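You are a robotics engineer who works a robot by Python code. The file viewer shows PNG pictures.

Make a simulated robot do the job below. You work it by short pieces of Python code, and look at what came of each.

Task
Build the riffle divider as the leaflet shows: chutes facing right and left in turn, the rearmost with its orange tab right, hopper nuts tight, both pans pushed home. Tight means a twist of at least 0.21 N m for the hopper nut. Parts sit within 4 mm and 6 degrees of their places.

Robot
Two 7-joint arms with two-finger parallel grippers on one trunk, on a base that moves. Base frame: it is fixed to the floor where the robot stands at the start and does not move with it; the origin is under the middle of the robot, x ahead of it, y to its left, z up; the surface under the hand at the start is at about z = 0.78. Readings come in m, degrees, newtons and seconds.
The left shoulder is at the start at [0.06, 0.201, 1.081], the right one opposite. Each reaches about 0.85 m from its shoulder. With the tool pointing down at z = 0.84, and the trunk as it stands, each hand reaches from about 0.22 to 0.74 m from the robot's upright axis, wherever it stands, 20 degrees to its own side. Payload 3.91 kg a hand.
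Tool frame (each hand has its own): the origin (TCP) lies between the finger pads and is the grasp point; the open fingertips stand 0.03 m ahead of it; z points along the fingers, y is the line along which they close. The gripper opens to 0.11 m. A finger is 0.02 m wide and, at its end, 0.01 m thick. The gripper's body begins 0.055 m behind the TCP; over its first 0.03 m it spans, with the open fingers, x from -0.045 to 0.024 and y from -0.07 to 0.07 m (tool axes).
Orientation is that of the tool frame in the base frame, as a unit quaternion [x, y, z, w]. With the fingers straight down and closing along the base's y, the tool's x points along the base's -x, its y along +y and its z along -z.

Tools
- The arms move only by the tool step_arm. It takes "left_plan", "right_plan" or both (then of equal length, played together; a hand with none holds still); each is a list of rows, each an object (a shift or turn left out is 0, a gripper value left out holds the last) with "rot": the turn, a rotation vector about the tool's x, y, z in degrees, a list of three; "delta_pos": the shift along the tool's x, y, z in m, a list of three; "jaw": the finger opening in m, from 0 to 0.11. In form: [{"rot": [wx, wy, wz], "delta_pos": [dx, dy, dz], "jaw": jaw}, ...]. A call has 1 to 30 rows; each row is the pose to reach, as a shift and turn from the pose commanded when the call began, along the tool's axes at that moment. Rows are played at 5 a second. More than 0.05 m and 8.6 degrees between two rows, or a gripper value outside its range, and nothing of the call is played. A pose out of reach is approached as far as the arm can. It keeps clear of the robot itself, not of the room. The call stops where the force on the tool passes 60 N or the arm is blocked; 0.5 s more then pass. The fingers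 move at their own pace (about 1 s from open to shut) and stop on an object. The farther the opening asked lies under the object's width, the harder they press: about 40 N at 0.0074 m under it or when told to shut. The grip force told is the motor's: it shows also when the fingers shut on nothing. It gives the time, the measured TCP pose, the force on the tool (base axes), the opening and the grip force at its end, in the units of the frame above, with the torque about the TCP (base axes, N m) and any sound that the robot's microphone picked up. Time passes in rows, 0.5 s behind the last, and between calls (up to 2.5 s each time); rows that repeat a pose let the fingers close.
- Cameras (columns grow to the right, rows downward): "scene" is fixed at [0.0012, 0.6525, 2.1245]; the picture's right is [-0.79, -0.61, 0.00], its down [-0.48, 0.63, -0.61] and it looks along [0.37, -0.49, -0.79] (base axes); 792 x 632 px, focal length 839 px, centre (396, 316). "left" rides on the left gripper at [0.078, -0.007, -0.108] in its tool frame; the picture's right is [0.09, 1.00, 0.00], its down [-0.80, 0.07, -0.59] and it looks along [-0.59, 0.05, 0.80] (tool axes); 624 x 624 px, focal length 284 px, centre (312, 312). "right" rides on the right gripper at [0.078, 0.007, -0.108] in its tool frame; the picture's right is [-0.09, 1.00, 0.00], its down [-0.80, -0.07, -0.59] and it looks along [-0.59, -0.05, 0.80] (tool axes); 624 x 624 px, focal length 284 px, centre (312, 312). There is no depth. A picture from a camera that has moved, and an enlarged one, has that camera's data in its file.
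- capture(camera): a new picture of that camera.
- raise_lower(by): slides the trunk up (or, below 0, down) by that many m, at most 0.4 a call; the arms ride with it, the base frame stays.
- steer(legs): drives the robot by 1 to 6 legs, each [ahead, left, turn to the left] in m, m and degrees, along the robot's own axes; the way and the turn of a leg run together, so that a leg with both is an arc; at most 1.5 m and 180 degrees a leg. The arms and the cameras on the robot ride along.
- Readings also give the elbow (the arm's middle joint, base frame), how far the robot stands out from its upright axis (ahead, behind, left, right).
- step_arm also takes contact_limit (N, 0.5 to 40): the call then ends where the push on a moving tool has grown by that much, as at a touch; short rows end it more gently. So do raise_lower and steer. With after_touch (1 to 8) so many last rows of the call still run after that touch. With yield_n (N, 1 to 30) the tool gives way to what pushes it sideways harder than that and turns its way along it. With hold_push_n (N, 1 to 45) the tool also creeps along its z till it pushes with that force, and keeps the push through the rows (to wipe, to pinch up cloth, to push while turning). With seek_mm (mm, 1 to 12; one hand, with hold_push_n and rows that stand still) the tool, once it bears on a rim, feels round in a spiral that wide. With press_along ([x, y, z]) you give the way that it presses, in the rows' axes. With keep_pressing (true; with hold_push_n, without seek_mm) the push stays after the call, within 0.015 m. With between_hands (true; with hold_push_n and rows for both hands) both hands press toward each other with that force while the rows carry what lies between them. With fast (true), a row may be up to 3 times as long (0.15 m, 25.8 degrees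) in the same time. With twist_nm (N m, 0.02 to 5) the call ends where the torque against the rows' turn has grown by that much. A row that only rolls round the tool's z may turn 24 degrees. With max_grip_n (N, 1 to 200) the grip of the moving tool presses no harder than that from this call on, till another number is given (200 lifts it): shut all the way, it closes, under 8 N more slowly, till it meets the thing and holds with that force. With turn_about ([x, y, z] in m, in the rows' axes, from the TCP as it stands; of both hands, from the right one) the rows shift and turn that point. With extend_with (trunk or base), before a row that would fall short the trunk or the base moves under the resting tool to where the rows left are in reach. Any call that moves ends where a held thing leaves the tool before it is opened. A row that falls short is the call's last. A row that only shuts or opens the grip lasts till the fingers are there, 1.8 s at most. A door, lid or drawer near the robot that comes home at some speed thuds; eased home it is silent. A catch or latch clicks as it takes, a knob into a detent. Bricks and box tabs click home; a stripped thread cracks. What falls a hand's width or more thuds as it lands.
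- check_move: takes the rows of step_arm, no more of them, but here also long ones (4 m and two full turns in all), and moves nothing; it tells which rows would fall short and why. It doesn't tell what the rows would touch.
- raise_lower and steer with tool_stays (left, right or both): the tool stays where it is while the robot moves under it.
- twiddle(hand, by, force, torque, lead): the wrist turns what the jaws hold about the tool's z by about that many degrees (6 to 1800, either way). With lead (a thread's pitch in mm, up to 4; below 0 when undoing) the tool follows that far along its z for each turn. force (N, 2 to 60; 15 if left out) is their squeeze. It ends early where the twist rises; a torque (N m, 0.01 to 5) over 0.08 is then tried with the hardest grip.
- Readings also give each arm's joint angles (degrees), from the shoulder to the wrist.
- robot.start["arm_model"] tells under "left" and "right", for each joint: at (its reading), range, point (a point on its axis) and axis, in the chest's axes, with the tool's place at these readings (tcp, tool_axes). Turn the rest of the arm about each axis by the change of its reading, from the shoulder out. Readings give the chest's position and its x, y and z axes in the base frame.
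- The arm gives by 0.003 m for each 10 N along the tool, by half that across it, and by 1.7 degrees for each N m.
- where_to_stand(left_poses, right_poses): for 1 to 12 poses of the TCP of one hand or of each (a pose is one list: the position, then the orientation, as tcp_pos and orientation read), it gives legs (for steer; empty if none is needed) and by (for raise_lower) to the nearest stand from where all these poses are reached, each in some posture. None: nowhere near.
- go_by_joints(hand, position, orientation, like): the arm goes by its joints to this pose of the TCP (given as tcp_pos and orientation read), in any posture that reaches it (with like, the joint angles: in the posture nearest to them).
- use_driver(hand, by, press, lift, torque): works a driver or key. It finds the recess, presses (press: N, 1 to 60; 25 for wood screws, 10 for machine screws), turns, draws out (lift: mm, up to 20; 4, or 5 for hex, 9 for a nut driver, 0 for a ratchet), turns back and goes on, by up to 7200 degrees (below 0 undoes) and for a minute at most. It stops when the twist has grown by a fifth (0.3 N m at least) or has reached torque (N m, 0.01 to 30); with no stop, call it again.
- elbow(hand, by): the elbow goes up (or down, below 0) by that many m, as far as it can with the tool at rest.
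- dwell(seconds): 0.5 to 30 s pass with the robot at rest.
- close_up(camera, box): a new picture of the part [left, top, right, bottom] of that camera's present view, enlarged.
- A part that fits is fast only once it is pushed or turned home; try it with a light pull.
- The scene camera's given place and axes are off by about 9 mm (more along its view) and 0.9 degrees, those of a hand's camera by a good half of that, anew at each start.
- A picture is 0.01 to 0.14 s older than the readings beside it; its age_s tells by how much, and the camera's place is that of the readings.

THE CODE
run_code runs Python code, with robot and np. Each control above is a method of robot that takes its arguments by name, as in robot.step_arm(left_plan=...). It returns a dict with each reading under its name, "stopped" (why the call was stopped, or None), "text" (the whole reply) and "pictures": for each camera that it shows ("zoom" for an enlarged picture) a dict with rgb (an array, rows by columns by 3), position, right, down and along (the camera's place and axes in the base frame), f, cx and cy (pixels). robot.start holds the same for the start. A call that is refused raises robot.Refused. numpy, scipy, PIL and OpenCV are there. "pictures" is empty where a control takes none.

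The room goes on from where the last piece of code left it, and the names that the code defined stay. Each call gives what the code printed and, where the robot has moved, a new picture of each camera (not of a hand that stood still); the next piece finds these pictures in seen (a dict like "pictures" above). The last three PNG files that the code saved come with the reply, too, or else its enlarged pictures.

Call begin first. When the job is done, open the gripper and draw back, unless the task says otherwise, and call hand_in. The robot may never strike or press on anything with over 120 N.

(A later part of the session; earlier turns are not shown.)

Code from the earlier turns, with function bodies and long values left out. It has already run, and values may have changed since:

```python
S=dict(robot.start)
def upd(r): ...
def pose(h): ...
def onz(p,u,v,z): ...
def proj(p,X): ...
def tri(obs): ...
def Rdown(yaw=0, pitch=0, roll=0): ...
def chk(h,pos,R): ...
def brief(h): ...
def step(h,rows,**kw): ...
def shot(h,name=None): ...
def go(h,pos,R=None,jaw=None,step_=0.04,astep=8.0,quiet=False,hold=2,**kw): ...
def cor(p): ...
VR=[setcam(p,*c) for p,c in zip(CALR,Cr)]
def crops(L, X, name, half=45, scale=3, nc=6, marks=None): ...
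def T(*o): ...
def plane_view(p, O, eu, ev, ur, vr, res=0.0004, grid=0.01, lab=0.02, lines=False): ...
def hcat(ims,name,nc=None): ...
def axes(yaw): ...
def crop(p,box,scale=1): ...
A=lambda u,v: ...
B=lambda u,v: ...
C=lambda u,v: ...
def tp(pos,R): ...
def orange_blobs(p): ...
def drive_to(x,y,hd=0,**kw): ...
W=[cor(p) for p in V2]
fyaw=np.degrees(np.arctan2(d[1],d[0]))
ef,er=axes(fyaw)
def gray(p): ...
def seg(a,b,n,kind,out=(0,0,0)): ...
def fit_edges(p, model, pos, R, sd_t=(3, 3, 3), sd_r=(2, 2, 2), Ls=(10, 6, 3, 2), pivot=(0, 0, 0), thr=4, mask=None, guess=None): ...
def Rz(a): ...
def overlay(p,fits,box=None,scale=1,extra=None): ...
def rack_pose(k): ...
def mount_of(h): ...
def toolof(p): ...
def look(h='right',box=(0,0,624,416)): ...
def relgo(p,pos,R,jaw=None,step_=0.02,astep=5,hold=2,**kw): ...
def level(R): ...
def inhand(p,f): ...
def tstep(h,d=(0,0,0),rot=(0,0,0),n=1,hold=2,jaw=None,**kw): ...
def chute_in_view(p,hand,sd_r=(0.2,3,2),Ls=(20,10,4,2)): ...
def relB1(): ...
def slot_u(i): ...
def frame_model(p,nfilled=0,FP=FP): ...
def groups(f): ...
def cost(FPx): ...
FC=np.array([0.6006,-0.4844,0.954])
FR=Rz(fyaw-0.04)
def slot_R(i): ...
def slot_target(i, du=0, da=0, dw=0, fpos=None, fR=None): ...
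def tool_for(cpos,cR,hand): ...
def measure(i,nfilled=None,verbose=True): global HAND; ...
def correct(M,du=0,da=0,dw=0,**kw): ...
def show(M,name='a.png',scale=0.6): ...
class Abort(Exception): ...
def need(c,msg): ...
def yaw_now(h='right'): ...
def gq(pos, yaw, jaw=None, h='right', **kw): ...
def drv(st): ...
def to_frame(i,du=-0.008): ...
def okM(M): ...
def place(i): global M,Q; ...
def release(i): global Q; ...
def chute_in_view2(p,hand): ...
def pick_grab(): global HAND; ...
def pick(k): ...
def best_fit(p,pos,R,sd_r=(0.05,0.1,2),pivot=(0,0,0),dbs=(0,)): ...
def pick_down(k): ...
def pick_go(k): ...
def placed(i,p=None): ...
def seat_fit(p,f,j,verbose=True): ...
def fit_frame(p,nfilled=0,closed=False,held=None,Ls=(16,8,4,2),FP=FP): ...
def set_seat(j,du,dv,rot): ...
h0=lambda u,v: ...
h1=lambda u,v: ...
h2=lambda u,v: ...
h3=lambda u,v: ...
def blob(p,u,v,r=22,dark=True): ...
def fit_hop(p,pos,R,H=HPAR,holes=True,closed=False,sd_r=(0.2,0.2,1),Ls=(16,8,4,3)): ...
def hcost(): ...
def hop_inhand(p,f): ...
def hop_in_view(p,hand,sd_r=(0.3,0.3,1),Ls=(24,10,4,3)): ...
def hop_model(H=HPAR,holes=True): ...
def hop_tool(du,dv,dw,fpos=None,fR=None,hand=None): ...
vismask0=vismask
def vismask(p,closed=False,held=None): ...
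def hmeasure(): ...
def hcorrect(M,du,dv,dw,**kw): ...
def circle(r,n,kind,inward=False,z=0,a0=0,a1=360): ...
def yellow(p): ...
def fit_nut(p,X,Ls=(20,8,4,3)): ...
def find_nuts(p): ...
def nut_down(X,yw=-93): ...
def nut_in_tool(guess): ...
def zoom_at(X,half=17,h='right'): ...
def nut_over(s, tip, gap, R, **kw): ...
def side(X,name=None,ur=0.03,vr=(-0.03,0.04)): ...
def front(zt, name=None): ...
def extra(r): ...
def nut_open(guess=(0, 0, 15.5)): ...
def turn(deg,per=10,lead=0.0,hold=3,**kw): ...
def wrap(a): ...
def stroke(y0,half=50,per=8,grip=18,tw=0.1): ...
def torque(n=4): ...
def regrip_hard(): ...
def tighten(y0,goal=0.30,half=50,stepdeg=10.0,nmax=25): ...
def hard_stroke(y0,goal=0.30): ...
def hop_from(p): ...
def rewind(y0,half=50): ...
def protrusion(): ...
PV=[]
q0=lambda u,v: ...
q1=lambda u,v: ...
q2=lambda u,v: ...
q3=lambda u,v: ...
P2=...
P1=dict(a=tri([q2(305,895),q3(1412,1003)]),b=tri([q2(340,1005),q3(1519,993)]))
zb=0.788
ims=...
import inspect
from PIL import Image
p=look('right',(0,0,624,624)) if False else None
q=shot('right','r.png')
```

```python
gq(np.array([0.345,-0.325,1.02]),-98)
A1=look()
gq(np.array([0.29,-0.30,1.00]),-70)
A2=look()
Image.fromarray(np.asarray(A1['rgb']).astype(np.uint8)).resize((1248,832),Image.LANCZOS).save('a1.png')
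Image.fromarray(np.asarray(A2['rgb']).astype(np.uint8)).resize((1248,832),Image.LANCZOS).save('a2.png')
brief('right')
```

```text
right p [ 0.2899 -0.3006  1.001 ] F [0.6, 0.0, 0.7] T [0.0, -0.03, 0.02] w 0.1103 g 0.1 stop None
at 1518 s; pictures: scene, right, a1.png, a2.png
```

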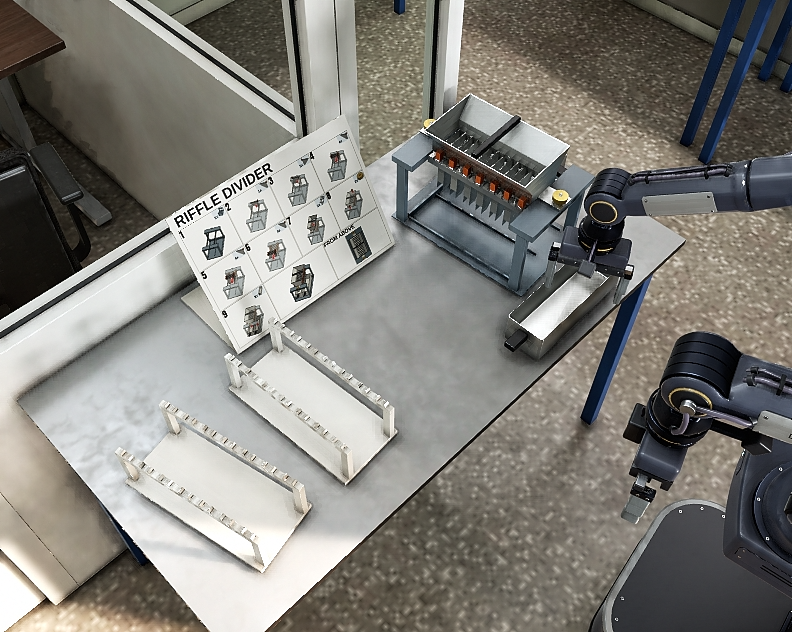

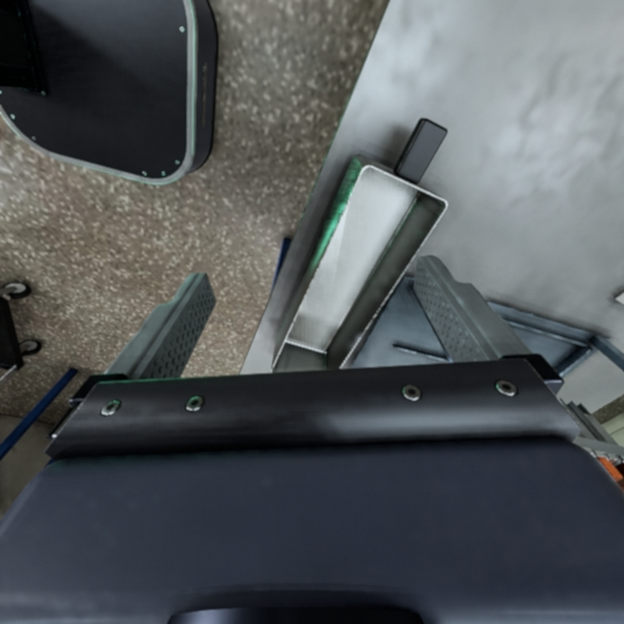

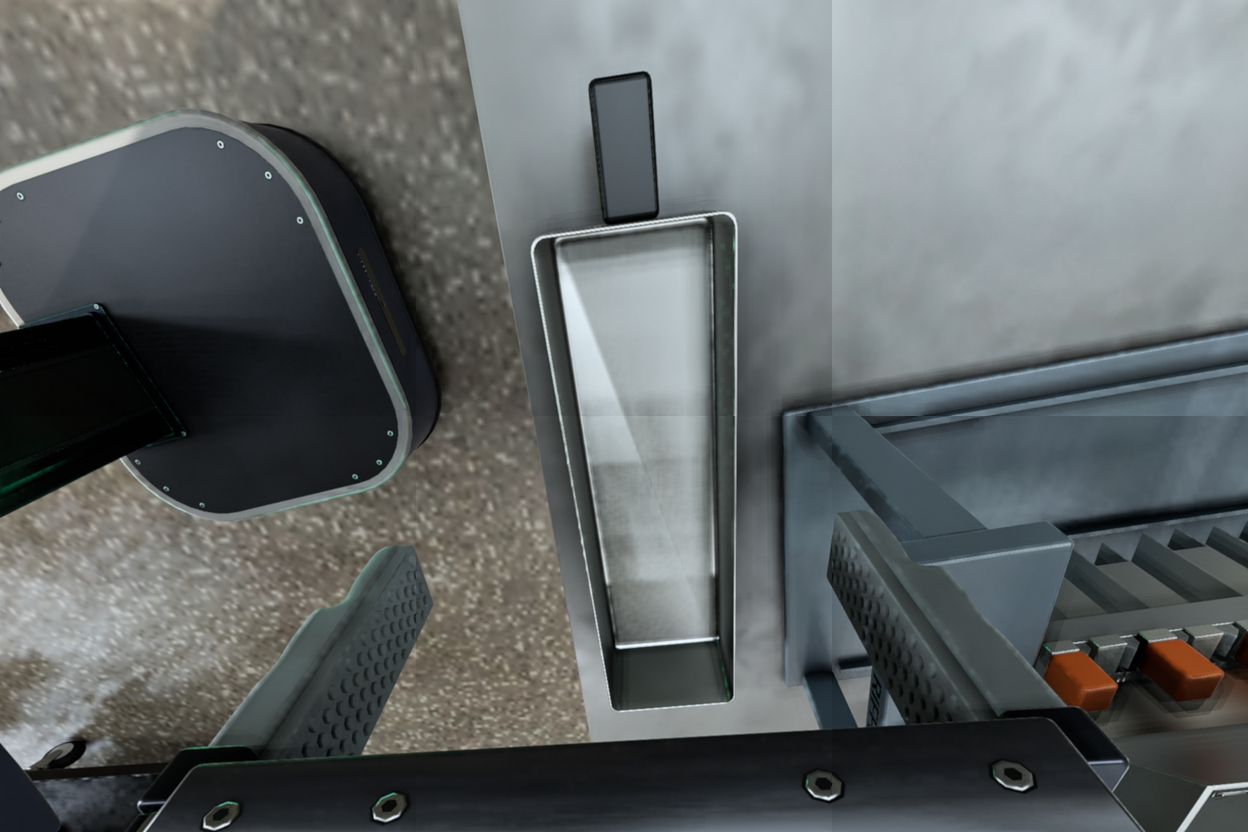

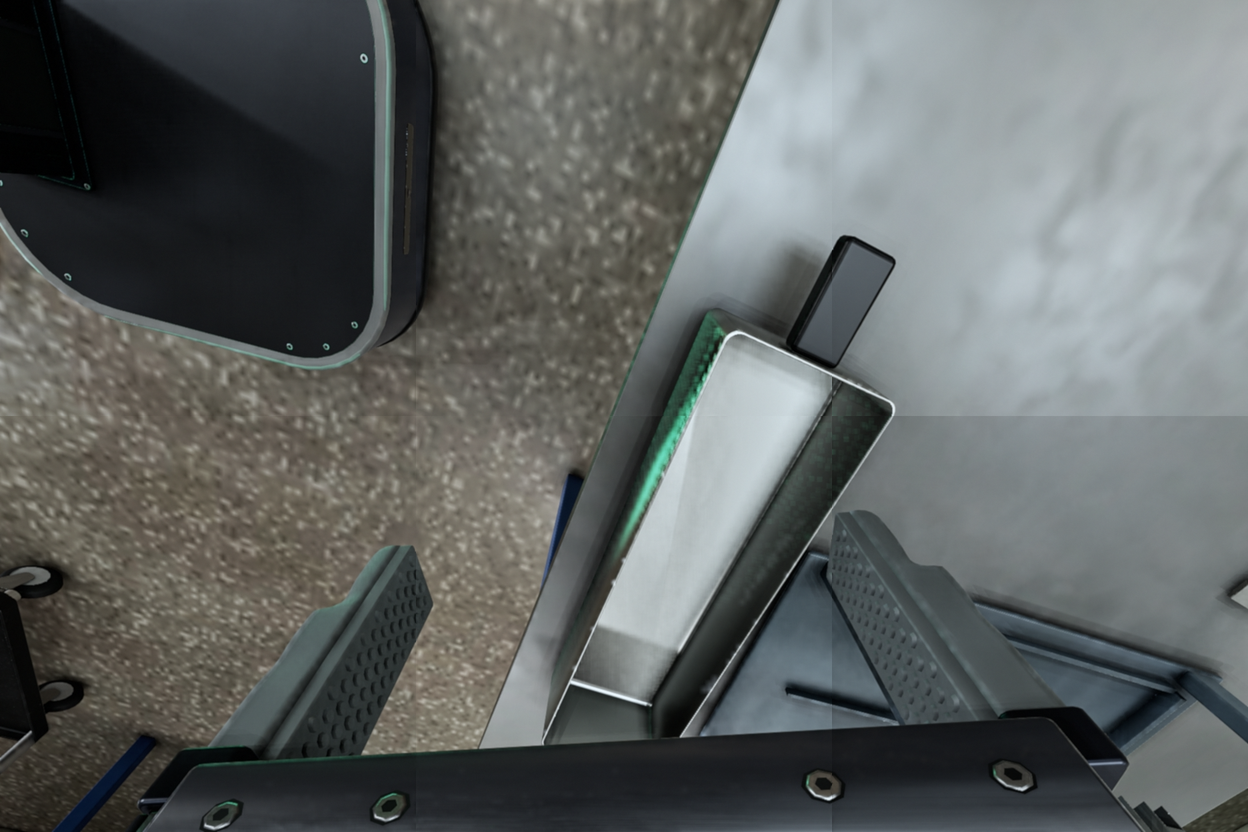

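```python
pts={'h1':((595,80),(851,240)),'h2':((645,74),(892,261)),'h3':((610,217),(797,344)),'h4':((653,212),(833,363)),'r1':((529,237),(731,327)),'r2':((738,210),(898,403))}
for k,(a,b) in pts.items():
    print(k,tri([(A1,a[0]*1.5,a[1]*1.5),(A2,b[0]*1.5,b[1]*1.5)]))
hcat([plane_view(p,(0.35,-0.39,0.852),np.array([1,0,0.]),np.array([0,1,0.]),(-0.09,0.09),(-0.16,0.22),res=0.0004,lines=True) for p in (A1,A2,PV[2],PV[3])],'pv.png',4)
```

```text
h1 (array([ 0.3604, -0.2113,  0.8417]), [0.0009, 0.0009])
h2 (array([ 0.3786, -0.2138,  0.844 ]), [0.0006, 0.0006])
h3 (array([ 0.3561, -0.2517,  0.8405]), [0.0003, 0.0003])
h4 (array([ 0.3735, -0.2541,  0.8438]), [0.0004, 0.0004])
r1 (array([ 0.3233, -0.251 ,  0.8548]), [0.0006, 0.0006])
r2 (array([ 0.406, -0.261,  0.851]), [0.0004, 0.0004])
at 1518 s; pictures: pv.png
```

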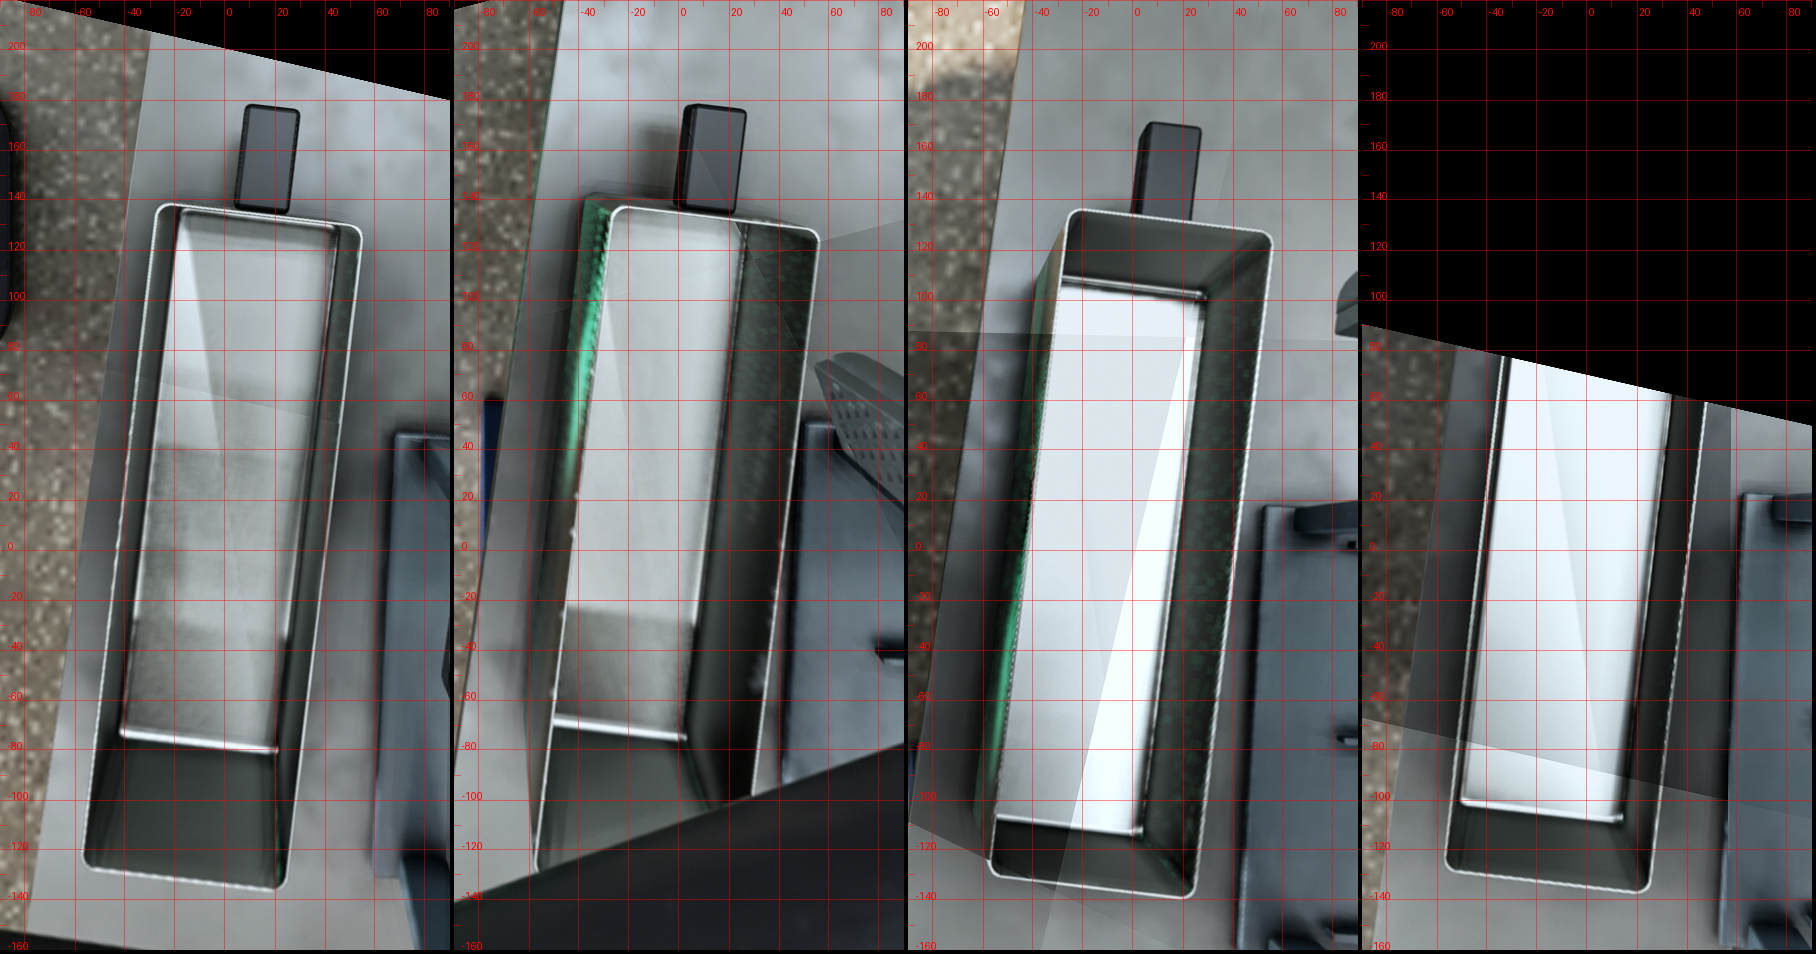

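```python
def panmodel(L=267.6,W=82.6):
    l,w=L/2,W/2
    return seg((-l+8,w,0),(l-8,w,0),30,2)+seg((-l+8,-w,0),(l-8,-w,0),30,2)+seg((l,-w+8,0),(l,w-8,0),12,2)+seg((-l,-w+8,0),(-l,w-8,0),12,2)
PM=panmodel()
P1=np.array([0.349,-0.390,0.852]); R1=Rz(83.57-180)
for p in (A1,A2,PV[2],PV[3]):
    f=fit_edges(p,PM,P1,R1,sd_t=(3,3,3),sd_r=(0.05,0.05,2),mask=vismask0(p,False))
    print(np.round(f['pos'],4),np.round(f['R'].as_euler('zyx',degrees=True),2),f['n'],round(f['rms'],2))
elf=FR.apply([0,1,0]); eff=FR.apply([1,0,0])
def FP(u,v,z): 
    X=FC+FR.apply([u*1e-3,v*1e-3,0]); X[2]=z; return X
hcat([plane_view(p,FP(0,0,0.794),eff,elf,(-0.2,0.0),(-0.13,0.13),res=0.00035,lines=True) for p in (A1,A2,PV[3])],'pv.png',3)
g=P1+R1.apply([-0.035,0,0]); g[2]=0.838
for pos,R in [(g,Rdown(-96.43,25)),(g+[0,0,0.1],Rdown(-96.43,25)),(np.array([0.2,-0.41,0.88]),Rdown(-50,25)),(FP(-380,47,0.86),Rdown(fyaw,25)),(FP(-205,47,0.845),Rdown(fyaw,25)),(FP(-340,47,0.845),Rdown(fyaw,55)),(FP(-170,47,0.845),Rdown(fyaw,55)),(FP(-340,-47,0.845),Rdown(fyaw,55)),(FP(-170,-47,0.845),Rdown(fyaw,55))]:
    print(np.round(pos,3),chk('right',pos,R))
```

```text
[ 0.3487 -0.3887  0.8525] [-96.67  -0.    -0.  ] 73 0.2
[ 0.3485 -0.3897  0.8545] [-96.83  -0.     0.  ] 47 0.18
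[ 0.3487 -0.3915  0.8534] [-96.93   0.02  -0.  ] 58 0.38
[ 0.349  -0.3895  0.8529] [-96.65  -0.     0.01] 58 0.23
[ 0.353 -0.355  0.838] every row is in reach
[ 0.353 -0.355  0.938] every row is in reach
[ 0.2  -0.41  0.88] every row is in reach
[ 0.224 -0.417  0.86 ] every row is in reach
[ 0.398 -0.426  0.845] every row is in reach
[ 0.264 -0.419  0.845] every row is in reach
[ 0.433 -0.428  0.845] every row is in reach
[ 0.259 -0.513  0.845] every row is in reach
[ 0.428 -0.522  0.845] every row is in reach
at 1518 s; pictures: scene, pv.png
```

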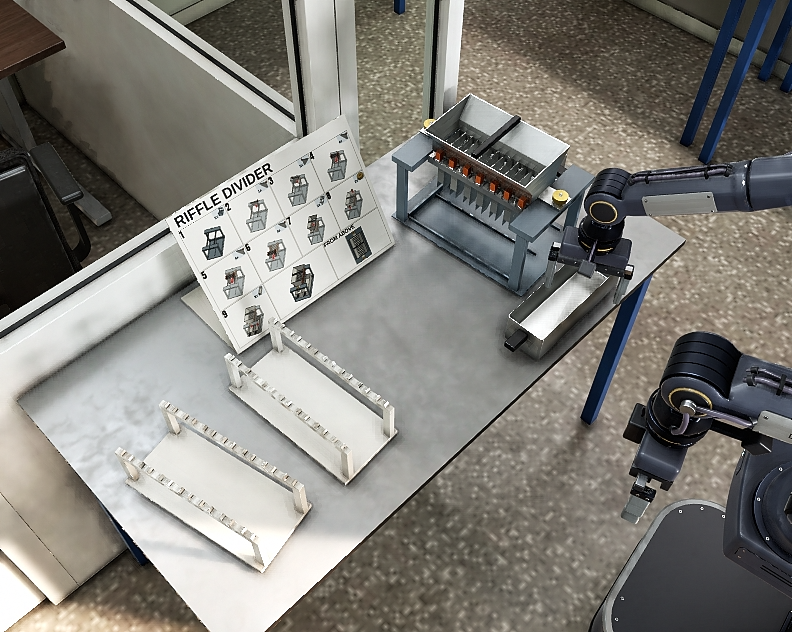

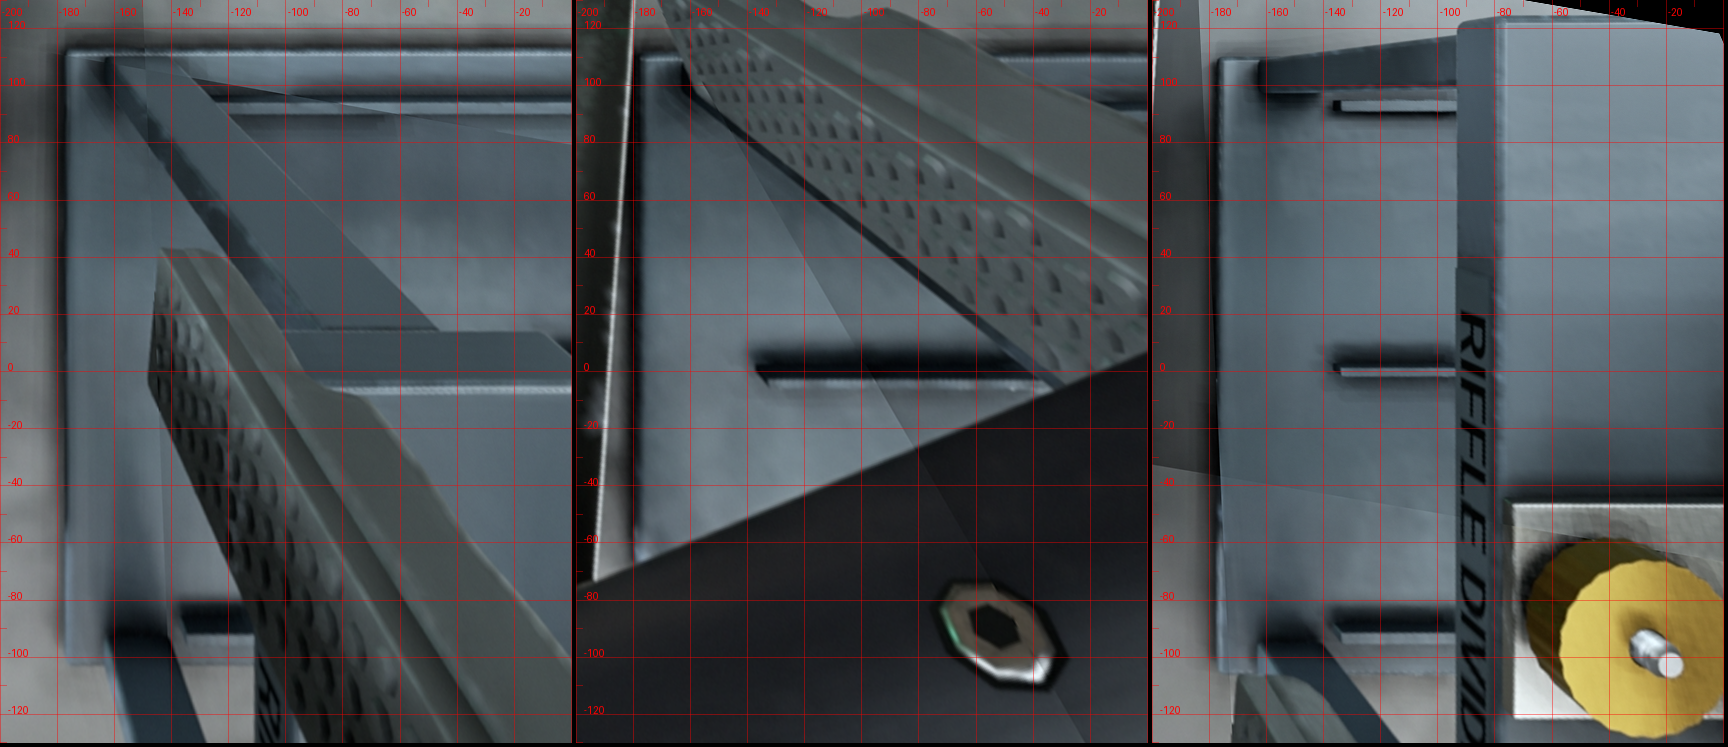

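```python
P1=np.array([0.3487,-0.3895,0.853]); y1=-96.75; R1=Rz(y1)
Rg=Rdown(y1,25); g=P1+R1.apply([-0.035,0,0]); g[2]=0.839
zt=Rg.apply([0,0,1])
go('right',g-0.11*zt+[0,0,0.01],Rg,jaw=0.106)
go('right',g-0.07*zt,Rg,jaw=0.106,contact_limit=8)
B1=look()
f=fit_edges(B1,PM,P1,R1,sd_t=(3,3,2),sd_r=(0.05,0.05,2),mask=vismask0(B1,False))
print(np.round(f['pos'],4),np.round(f['R'].as_euler('zyx',degrees=True),2),f['n'],round(f['rms'],2))
overlay(B1,[f],scale=0.6).save('o.png')
```

```text
right at [ 0.3591 -0.3066  0.9504] err mm [0.8 2.  1.7] deg [-0.38 -0.1   0.21] F [0.3, 0.0, 0.7] w 0.1061
right at [ 0.356  -0.3254  0.9003] err mm [-0.3 -0.  -2.1] deg [-0.11  0.11  0.08] F [1.3, 0.3, 0.6] w 0.1061
[ 0.3471 -0.3881  0.8524] [-96.83   0.02  -0.02] 71 0.41
at 1522 s; pictures: scene, right, o.png
```

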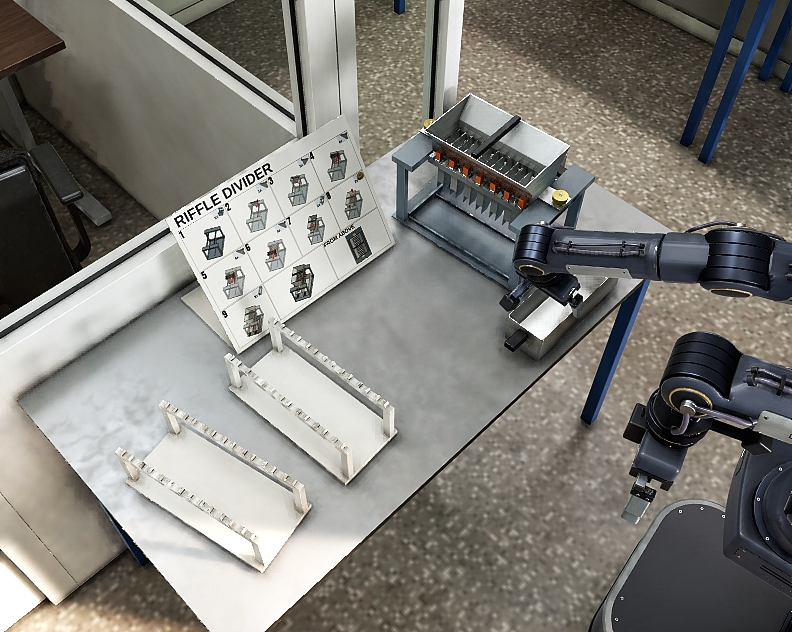

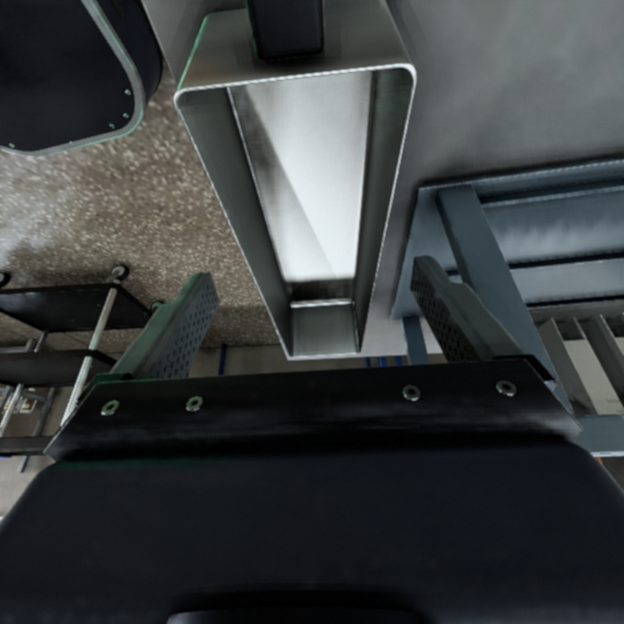

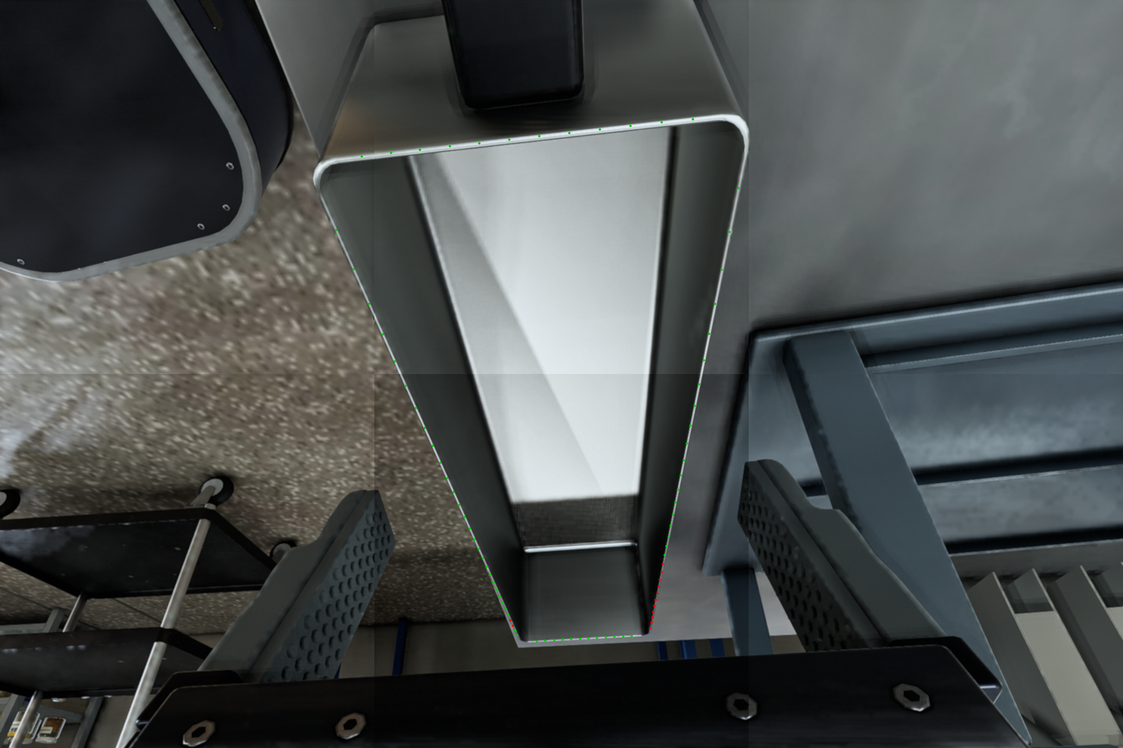

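```python
P1=np.array([0.3478,-0.389,0.853]); g=P1+R1.apply([-0.035,0,0]); g[2]=0.839
r=go('right',g,Rg,jaw=0.106,contact_limit=6); need(not r['stopped'],'touch on the way down')
B2=shot('right','b2.png')
upd(robot.dwell(seconds=1)); F0=np.array(S['right_wrist_force']); brief('right')
r=tstep('right',n=1,hold=5,jaw=0.07,max_grip_n=40); brief('right'); print(extra(r))
r=go('right',pose('right')[0]+[0,0,0.012],Rg,step_=0.004)
upd(robot.dwell(seconds=1)); brief('right')
B3=look()
f=fit_edges(B3,PM,P1+[0,0,0.012],R1,sd_t=(3,3,4),sd_r=(1,3,2),Ls=(20,12,6,3,2),mask=vismask0(B3,False))
print(np.round(f['pos'],4),np.round(f['R'].as_euler('ZYX',degrees=True),2),f['n'],round(f['rms'],2))
overlay(B3,[f],scale=0.6).save('o.png')
```

```text
right at [ 0.3519 -0.3553  0.8383] err mm [-0.  -1.1 -0.7] deg [0.56 0.23 0.05] F [0.1, 0.4, 0.7] w 0.1061
right p [ 0.3519 -0.3553  0.8386] F [-0.9, 0.4, 0.3] T [0.03, 0.02, 0.0] w 0.1061 g 0.0 stop None
right p [ 0.3522 -0.3553  0.8391] F [0.0, 0.3, 0.0] T [0.0, -0.01, 0.01] w 0.084 g 40.0 stop None
["right joints allow a turn about the tool's z of: [70.0, -310.0]"]
right at [ 0.3524 -0.3549  0.8505] err mm [ 0.2  0.4 -0.6] deg [ 0.14 -0.    0.02] F [0.0, -0.4, -3.2] w 0.084
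right p [ 0.3524 -0.3549  0.8503] F [-0.7, 0.3, -2.0] T [0.07, 0.02, 0.01] w 0.084 g 39.9 stop None
[ 0.3468 -0.3889  0.863 ] [-96.83  -0.35  -0.05] 21 0.22
at 1530 s; pictures: scene, right, b2.png, o.png
```

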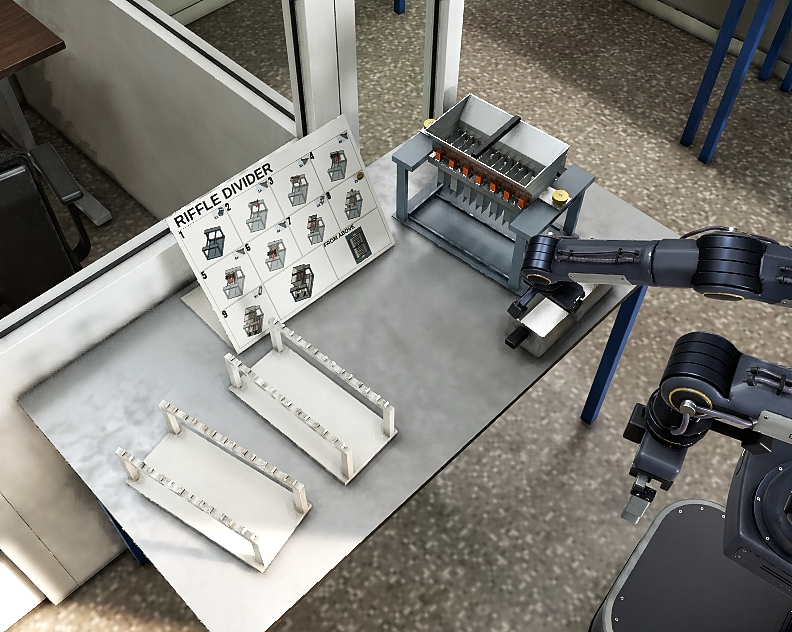

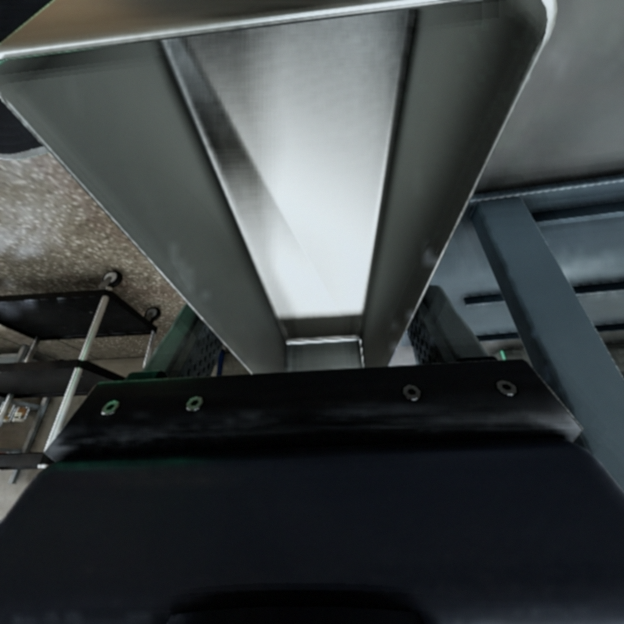

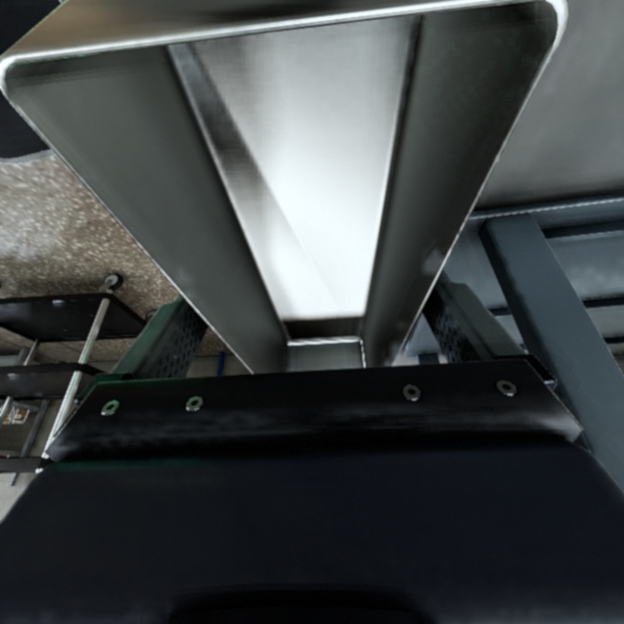

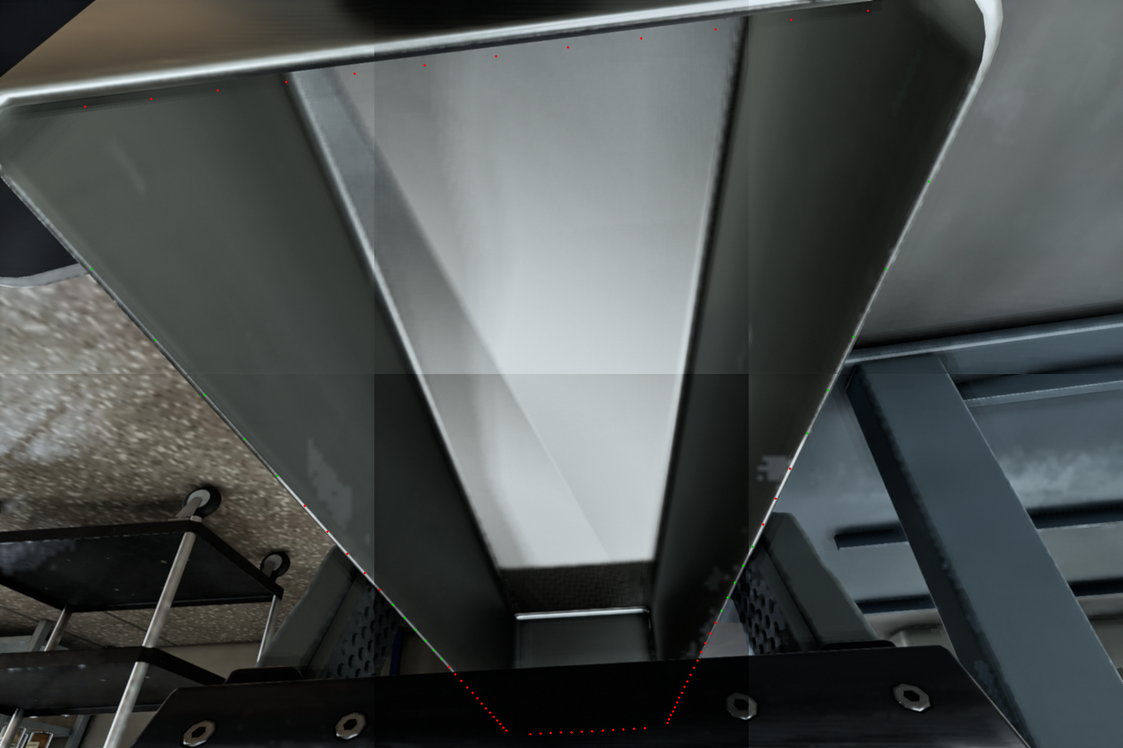

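```python
def ok(r): need(not r['stopped'],'stopped: %s'%r['stopped']); return r
ok(go('right',np.array([0.33,-0.35,0.865]),Rg,step_=0.01))
ok(go('right',np.array([0.22,-0.38,0.875]),Rdown(-90,25),step_=0.02,astep=4))
ok(go('right',FP(-400,46.2,0.87),Rdown(fyaw,25),step_=0.02,astep=4))
brief('right'); print(extra(S) if False else '')
C1=look()
Image.fromarray(np.asarray(C1['rgb']).astype(np.uint8)).resize((1248,832),Image.LANCZOS).save('a1.png')
```

```text
right at [ 0.3288 -0.3505  0.864 ] err mm [-1.2 -0.5 -1. ] deg [-0.31 -0.25 -0.09] F [0.3, 0.3, -2.0] w 0.084
right at [ 0.2215 -0.3788  0.8762] err mm [1.5 1.2 1.2] deg [-0.24  0.11  0.14] F [0.1, 0.8, -3.2] w 0.084
right at [ 0.2016 -0.4164  0.87  ] err mm [-2.1  0.3  0. ] deg [-0.03  0.04 -0.01] F [-1.2, 0.3, -3.1] w 0.084
right p [ 0.2016 -0.4164  0.87  ] F [-1.2, 0.3, -3.1] T [-0.02, 0.06, 0.03] w 0.084 g 39.8 stop None
at 1538 s; pictures: scene, right, a1.png
```

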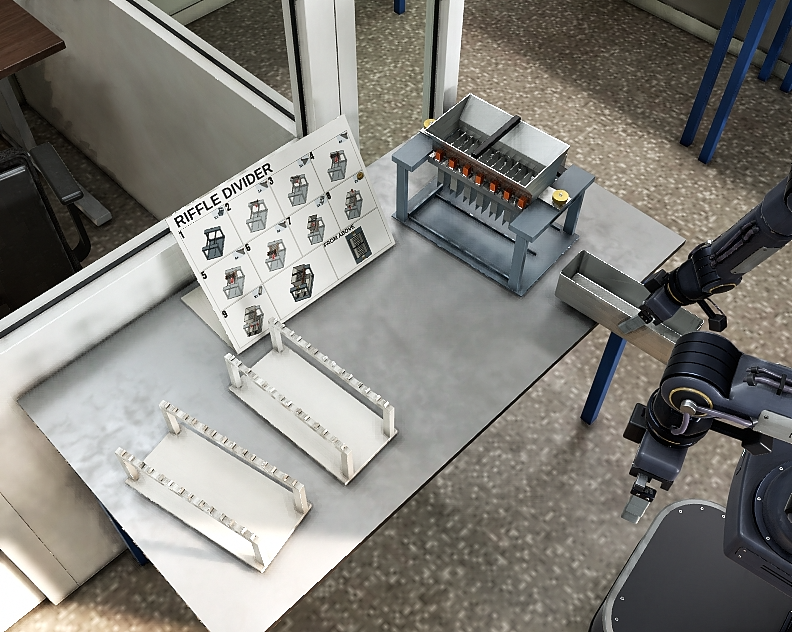

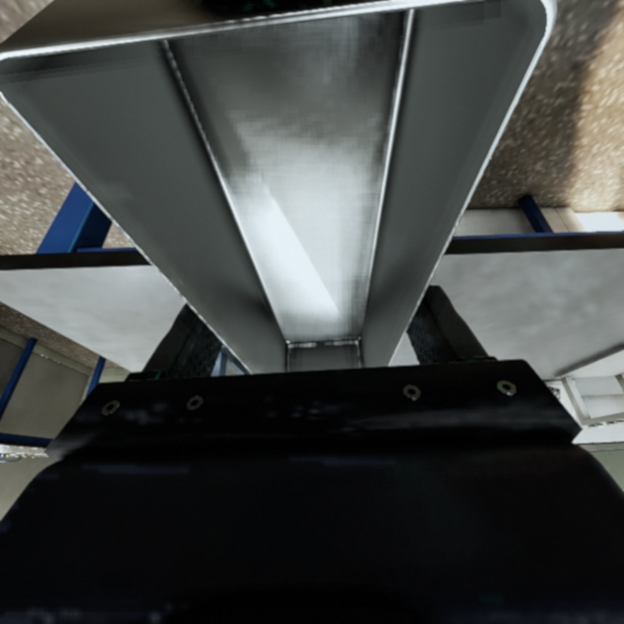

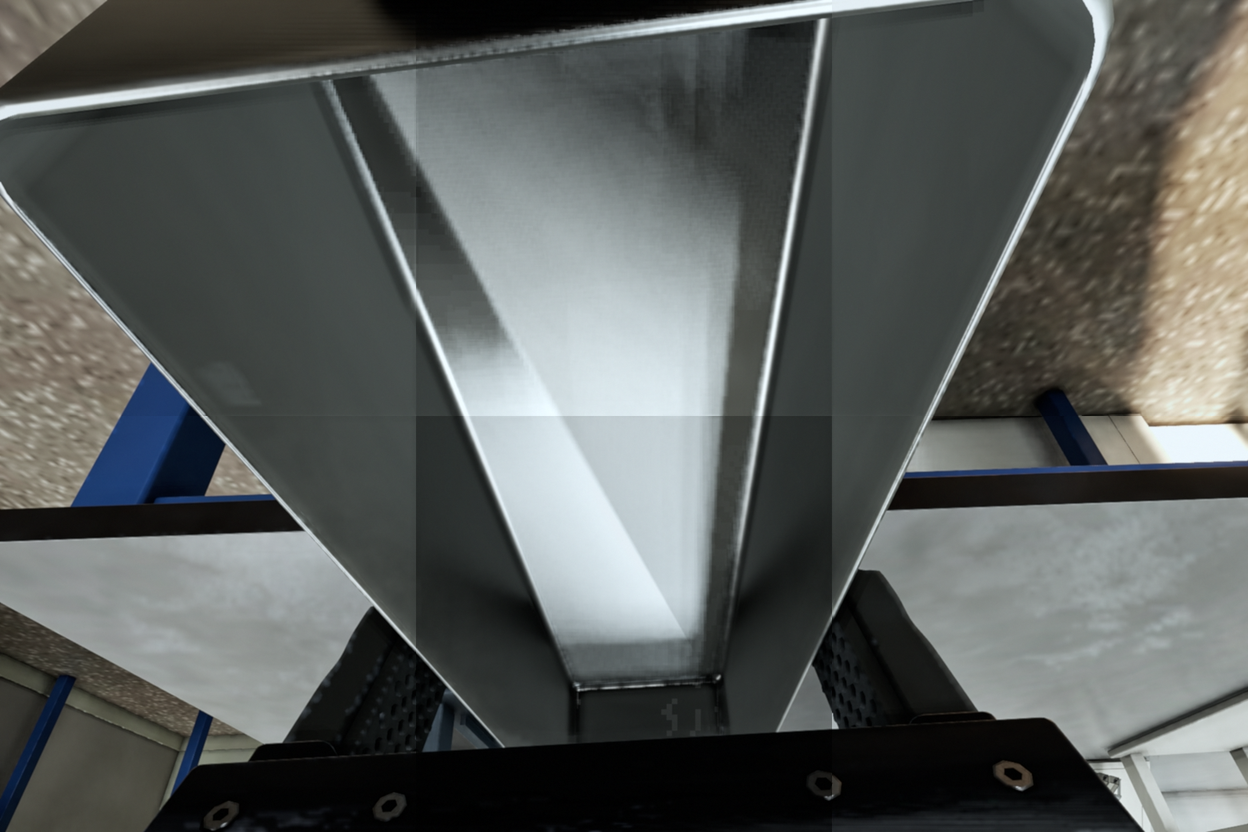

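```python
RL=Rdown(-90,45)
for pos,R in [(np.array([0.35,-0.12,1.08]),Rdown(-60,15)),(np.array([0.45,-0.21,0.89]),RL)]:
    print(chk('left',pos,R))
ok(go('left',np.array([0.33,-0.10,1.10]),Rdown(-60,15)))
ok(go('left',np.array([0.44,-0.19,1.0]),RL))
ok(go('left',np.array([0.45,-0.21,0.89]),RL,contact_limit=8))
print(S['left_elbow'] if 'left_elbow' in S else [k for k in S])
ok(go('right',FP(-365,46.2,0.8485),Rdown(fyaw,25),step_=0.01,contact_limit=4))
L1=look('left')
Image.fromarray(np.asarray(L1['rgb']).astype(np.uint8)).resize((1248,832),Image.LANCZOS).save('a1.png')
```

```text
every row is in reach
every row is in reach
left at [ 0.3325 -0.0962  1.1001] err mm [2.5 3.8 0.1] deg [ 0.09  0.09 -0.01] F [0.1, -0.6, -0.1] w 0.1102
left at [ 0.4375 -0.1926  1.0018] err mm [-2.5 -2.6  1.8] deg [-0.15  0.01 -0.18] F [-1.4, 0.8, -1.1] w 0.1102
left at [ 0.4518 -0.2129  0.8875] err mm [ 1.8 -2.9 -2.5] deg [-0.   -0.07  0.03] F [-0.3, -0.1, -0.2] w 0.1102
[0.1491, -0.0375, 1.1143]
right at [ 0.2395 -0.4184  0.8492] err mm [0.9 0.2 0.7] deg [ 0.37  0.26 -0.16] F [0.0, -0.7, -1.9] w 0.084
at 1551 s; pictures: scene, right, left, a1.png
```

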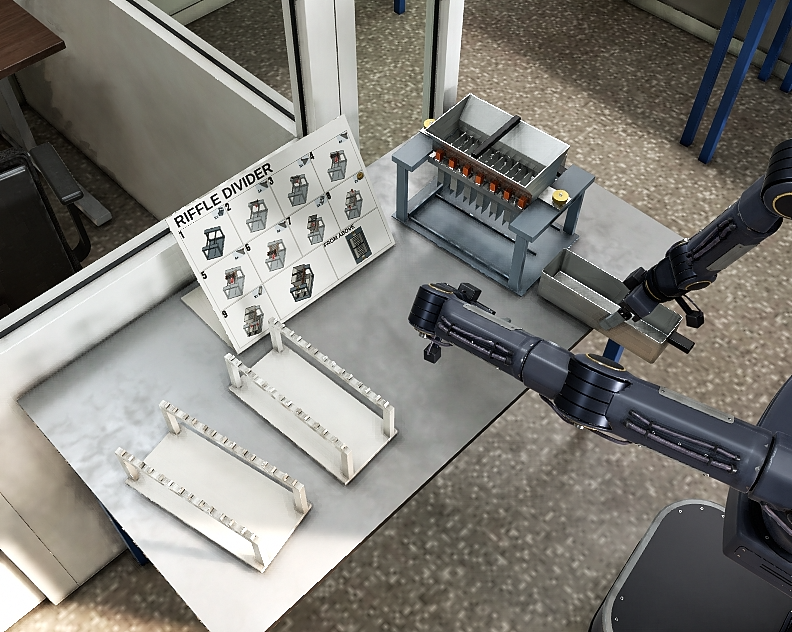

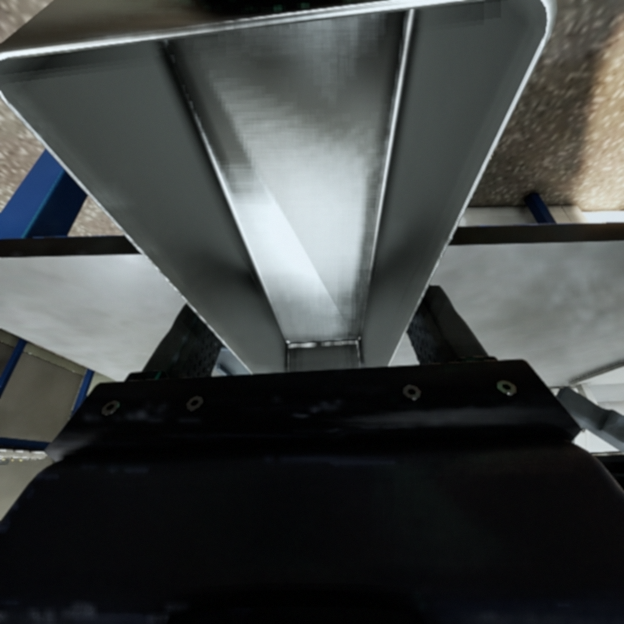

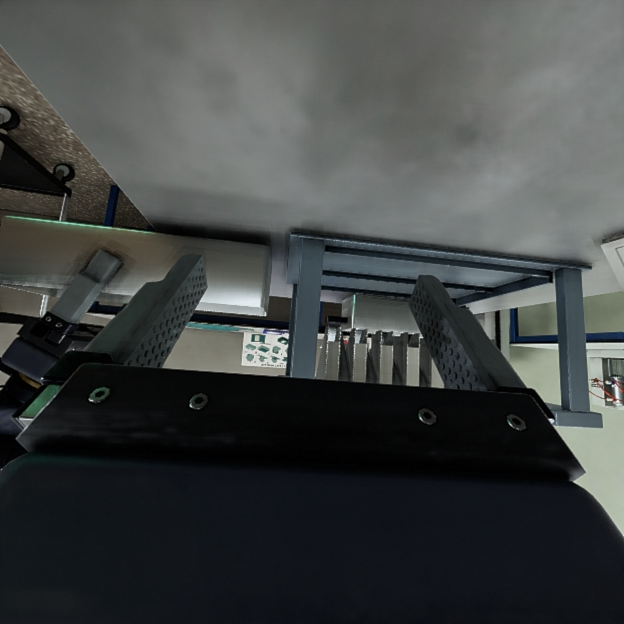

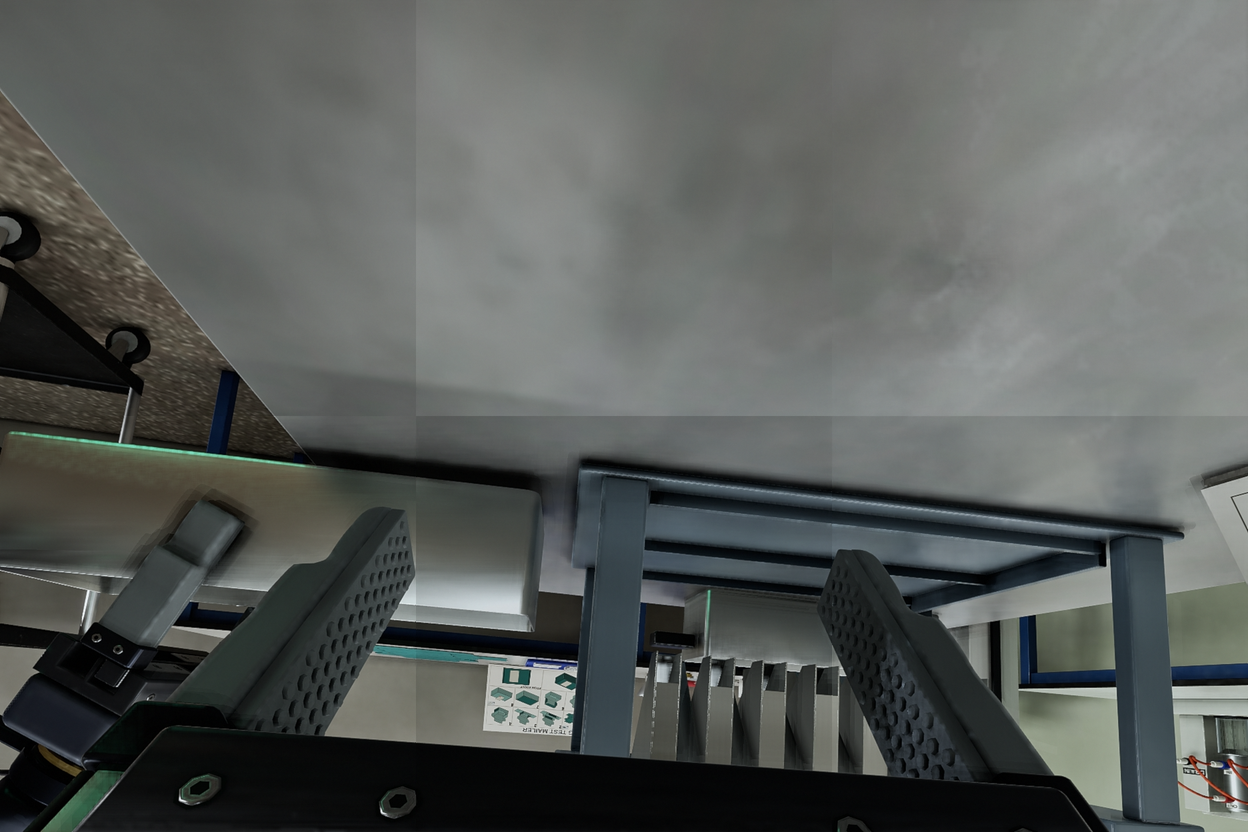

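```python
def side(p,v,ur=(-0.42,0.18),zr=(-0.02,0.13),res=0.0004):
    return plane_view(p,FP(0,v,0.78),eff,np.array([0,0,1.]),ur,zr,res=res,lines=True)
def vcat(ims,name):
    W=max(i.width for i in ims); H=sum(i.height+4 for i in ims); o=Image.new('RGB',(W,H)); y=0
    for i in ims: o.paste(i,(0,y)); y+=i.height+4
    o.save(name)
vcat([side(L1,110),side(L1,88),side(L1,25)],'s.png')
```

```text
at 1551 s; pictures: s.png
```

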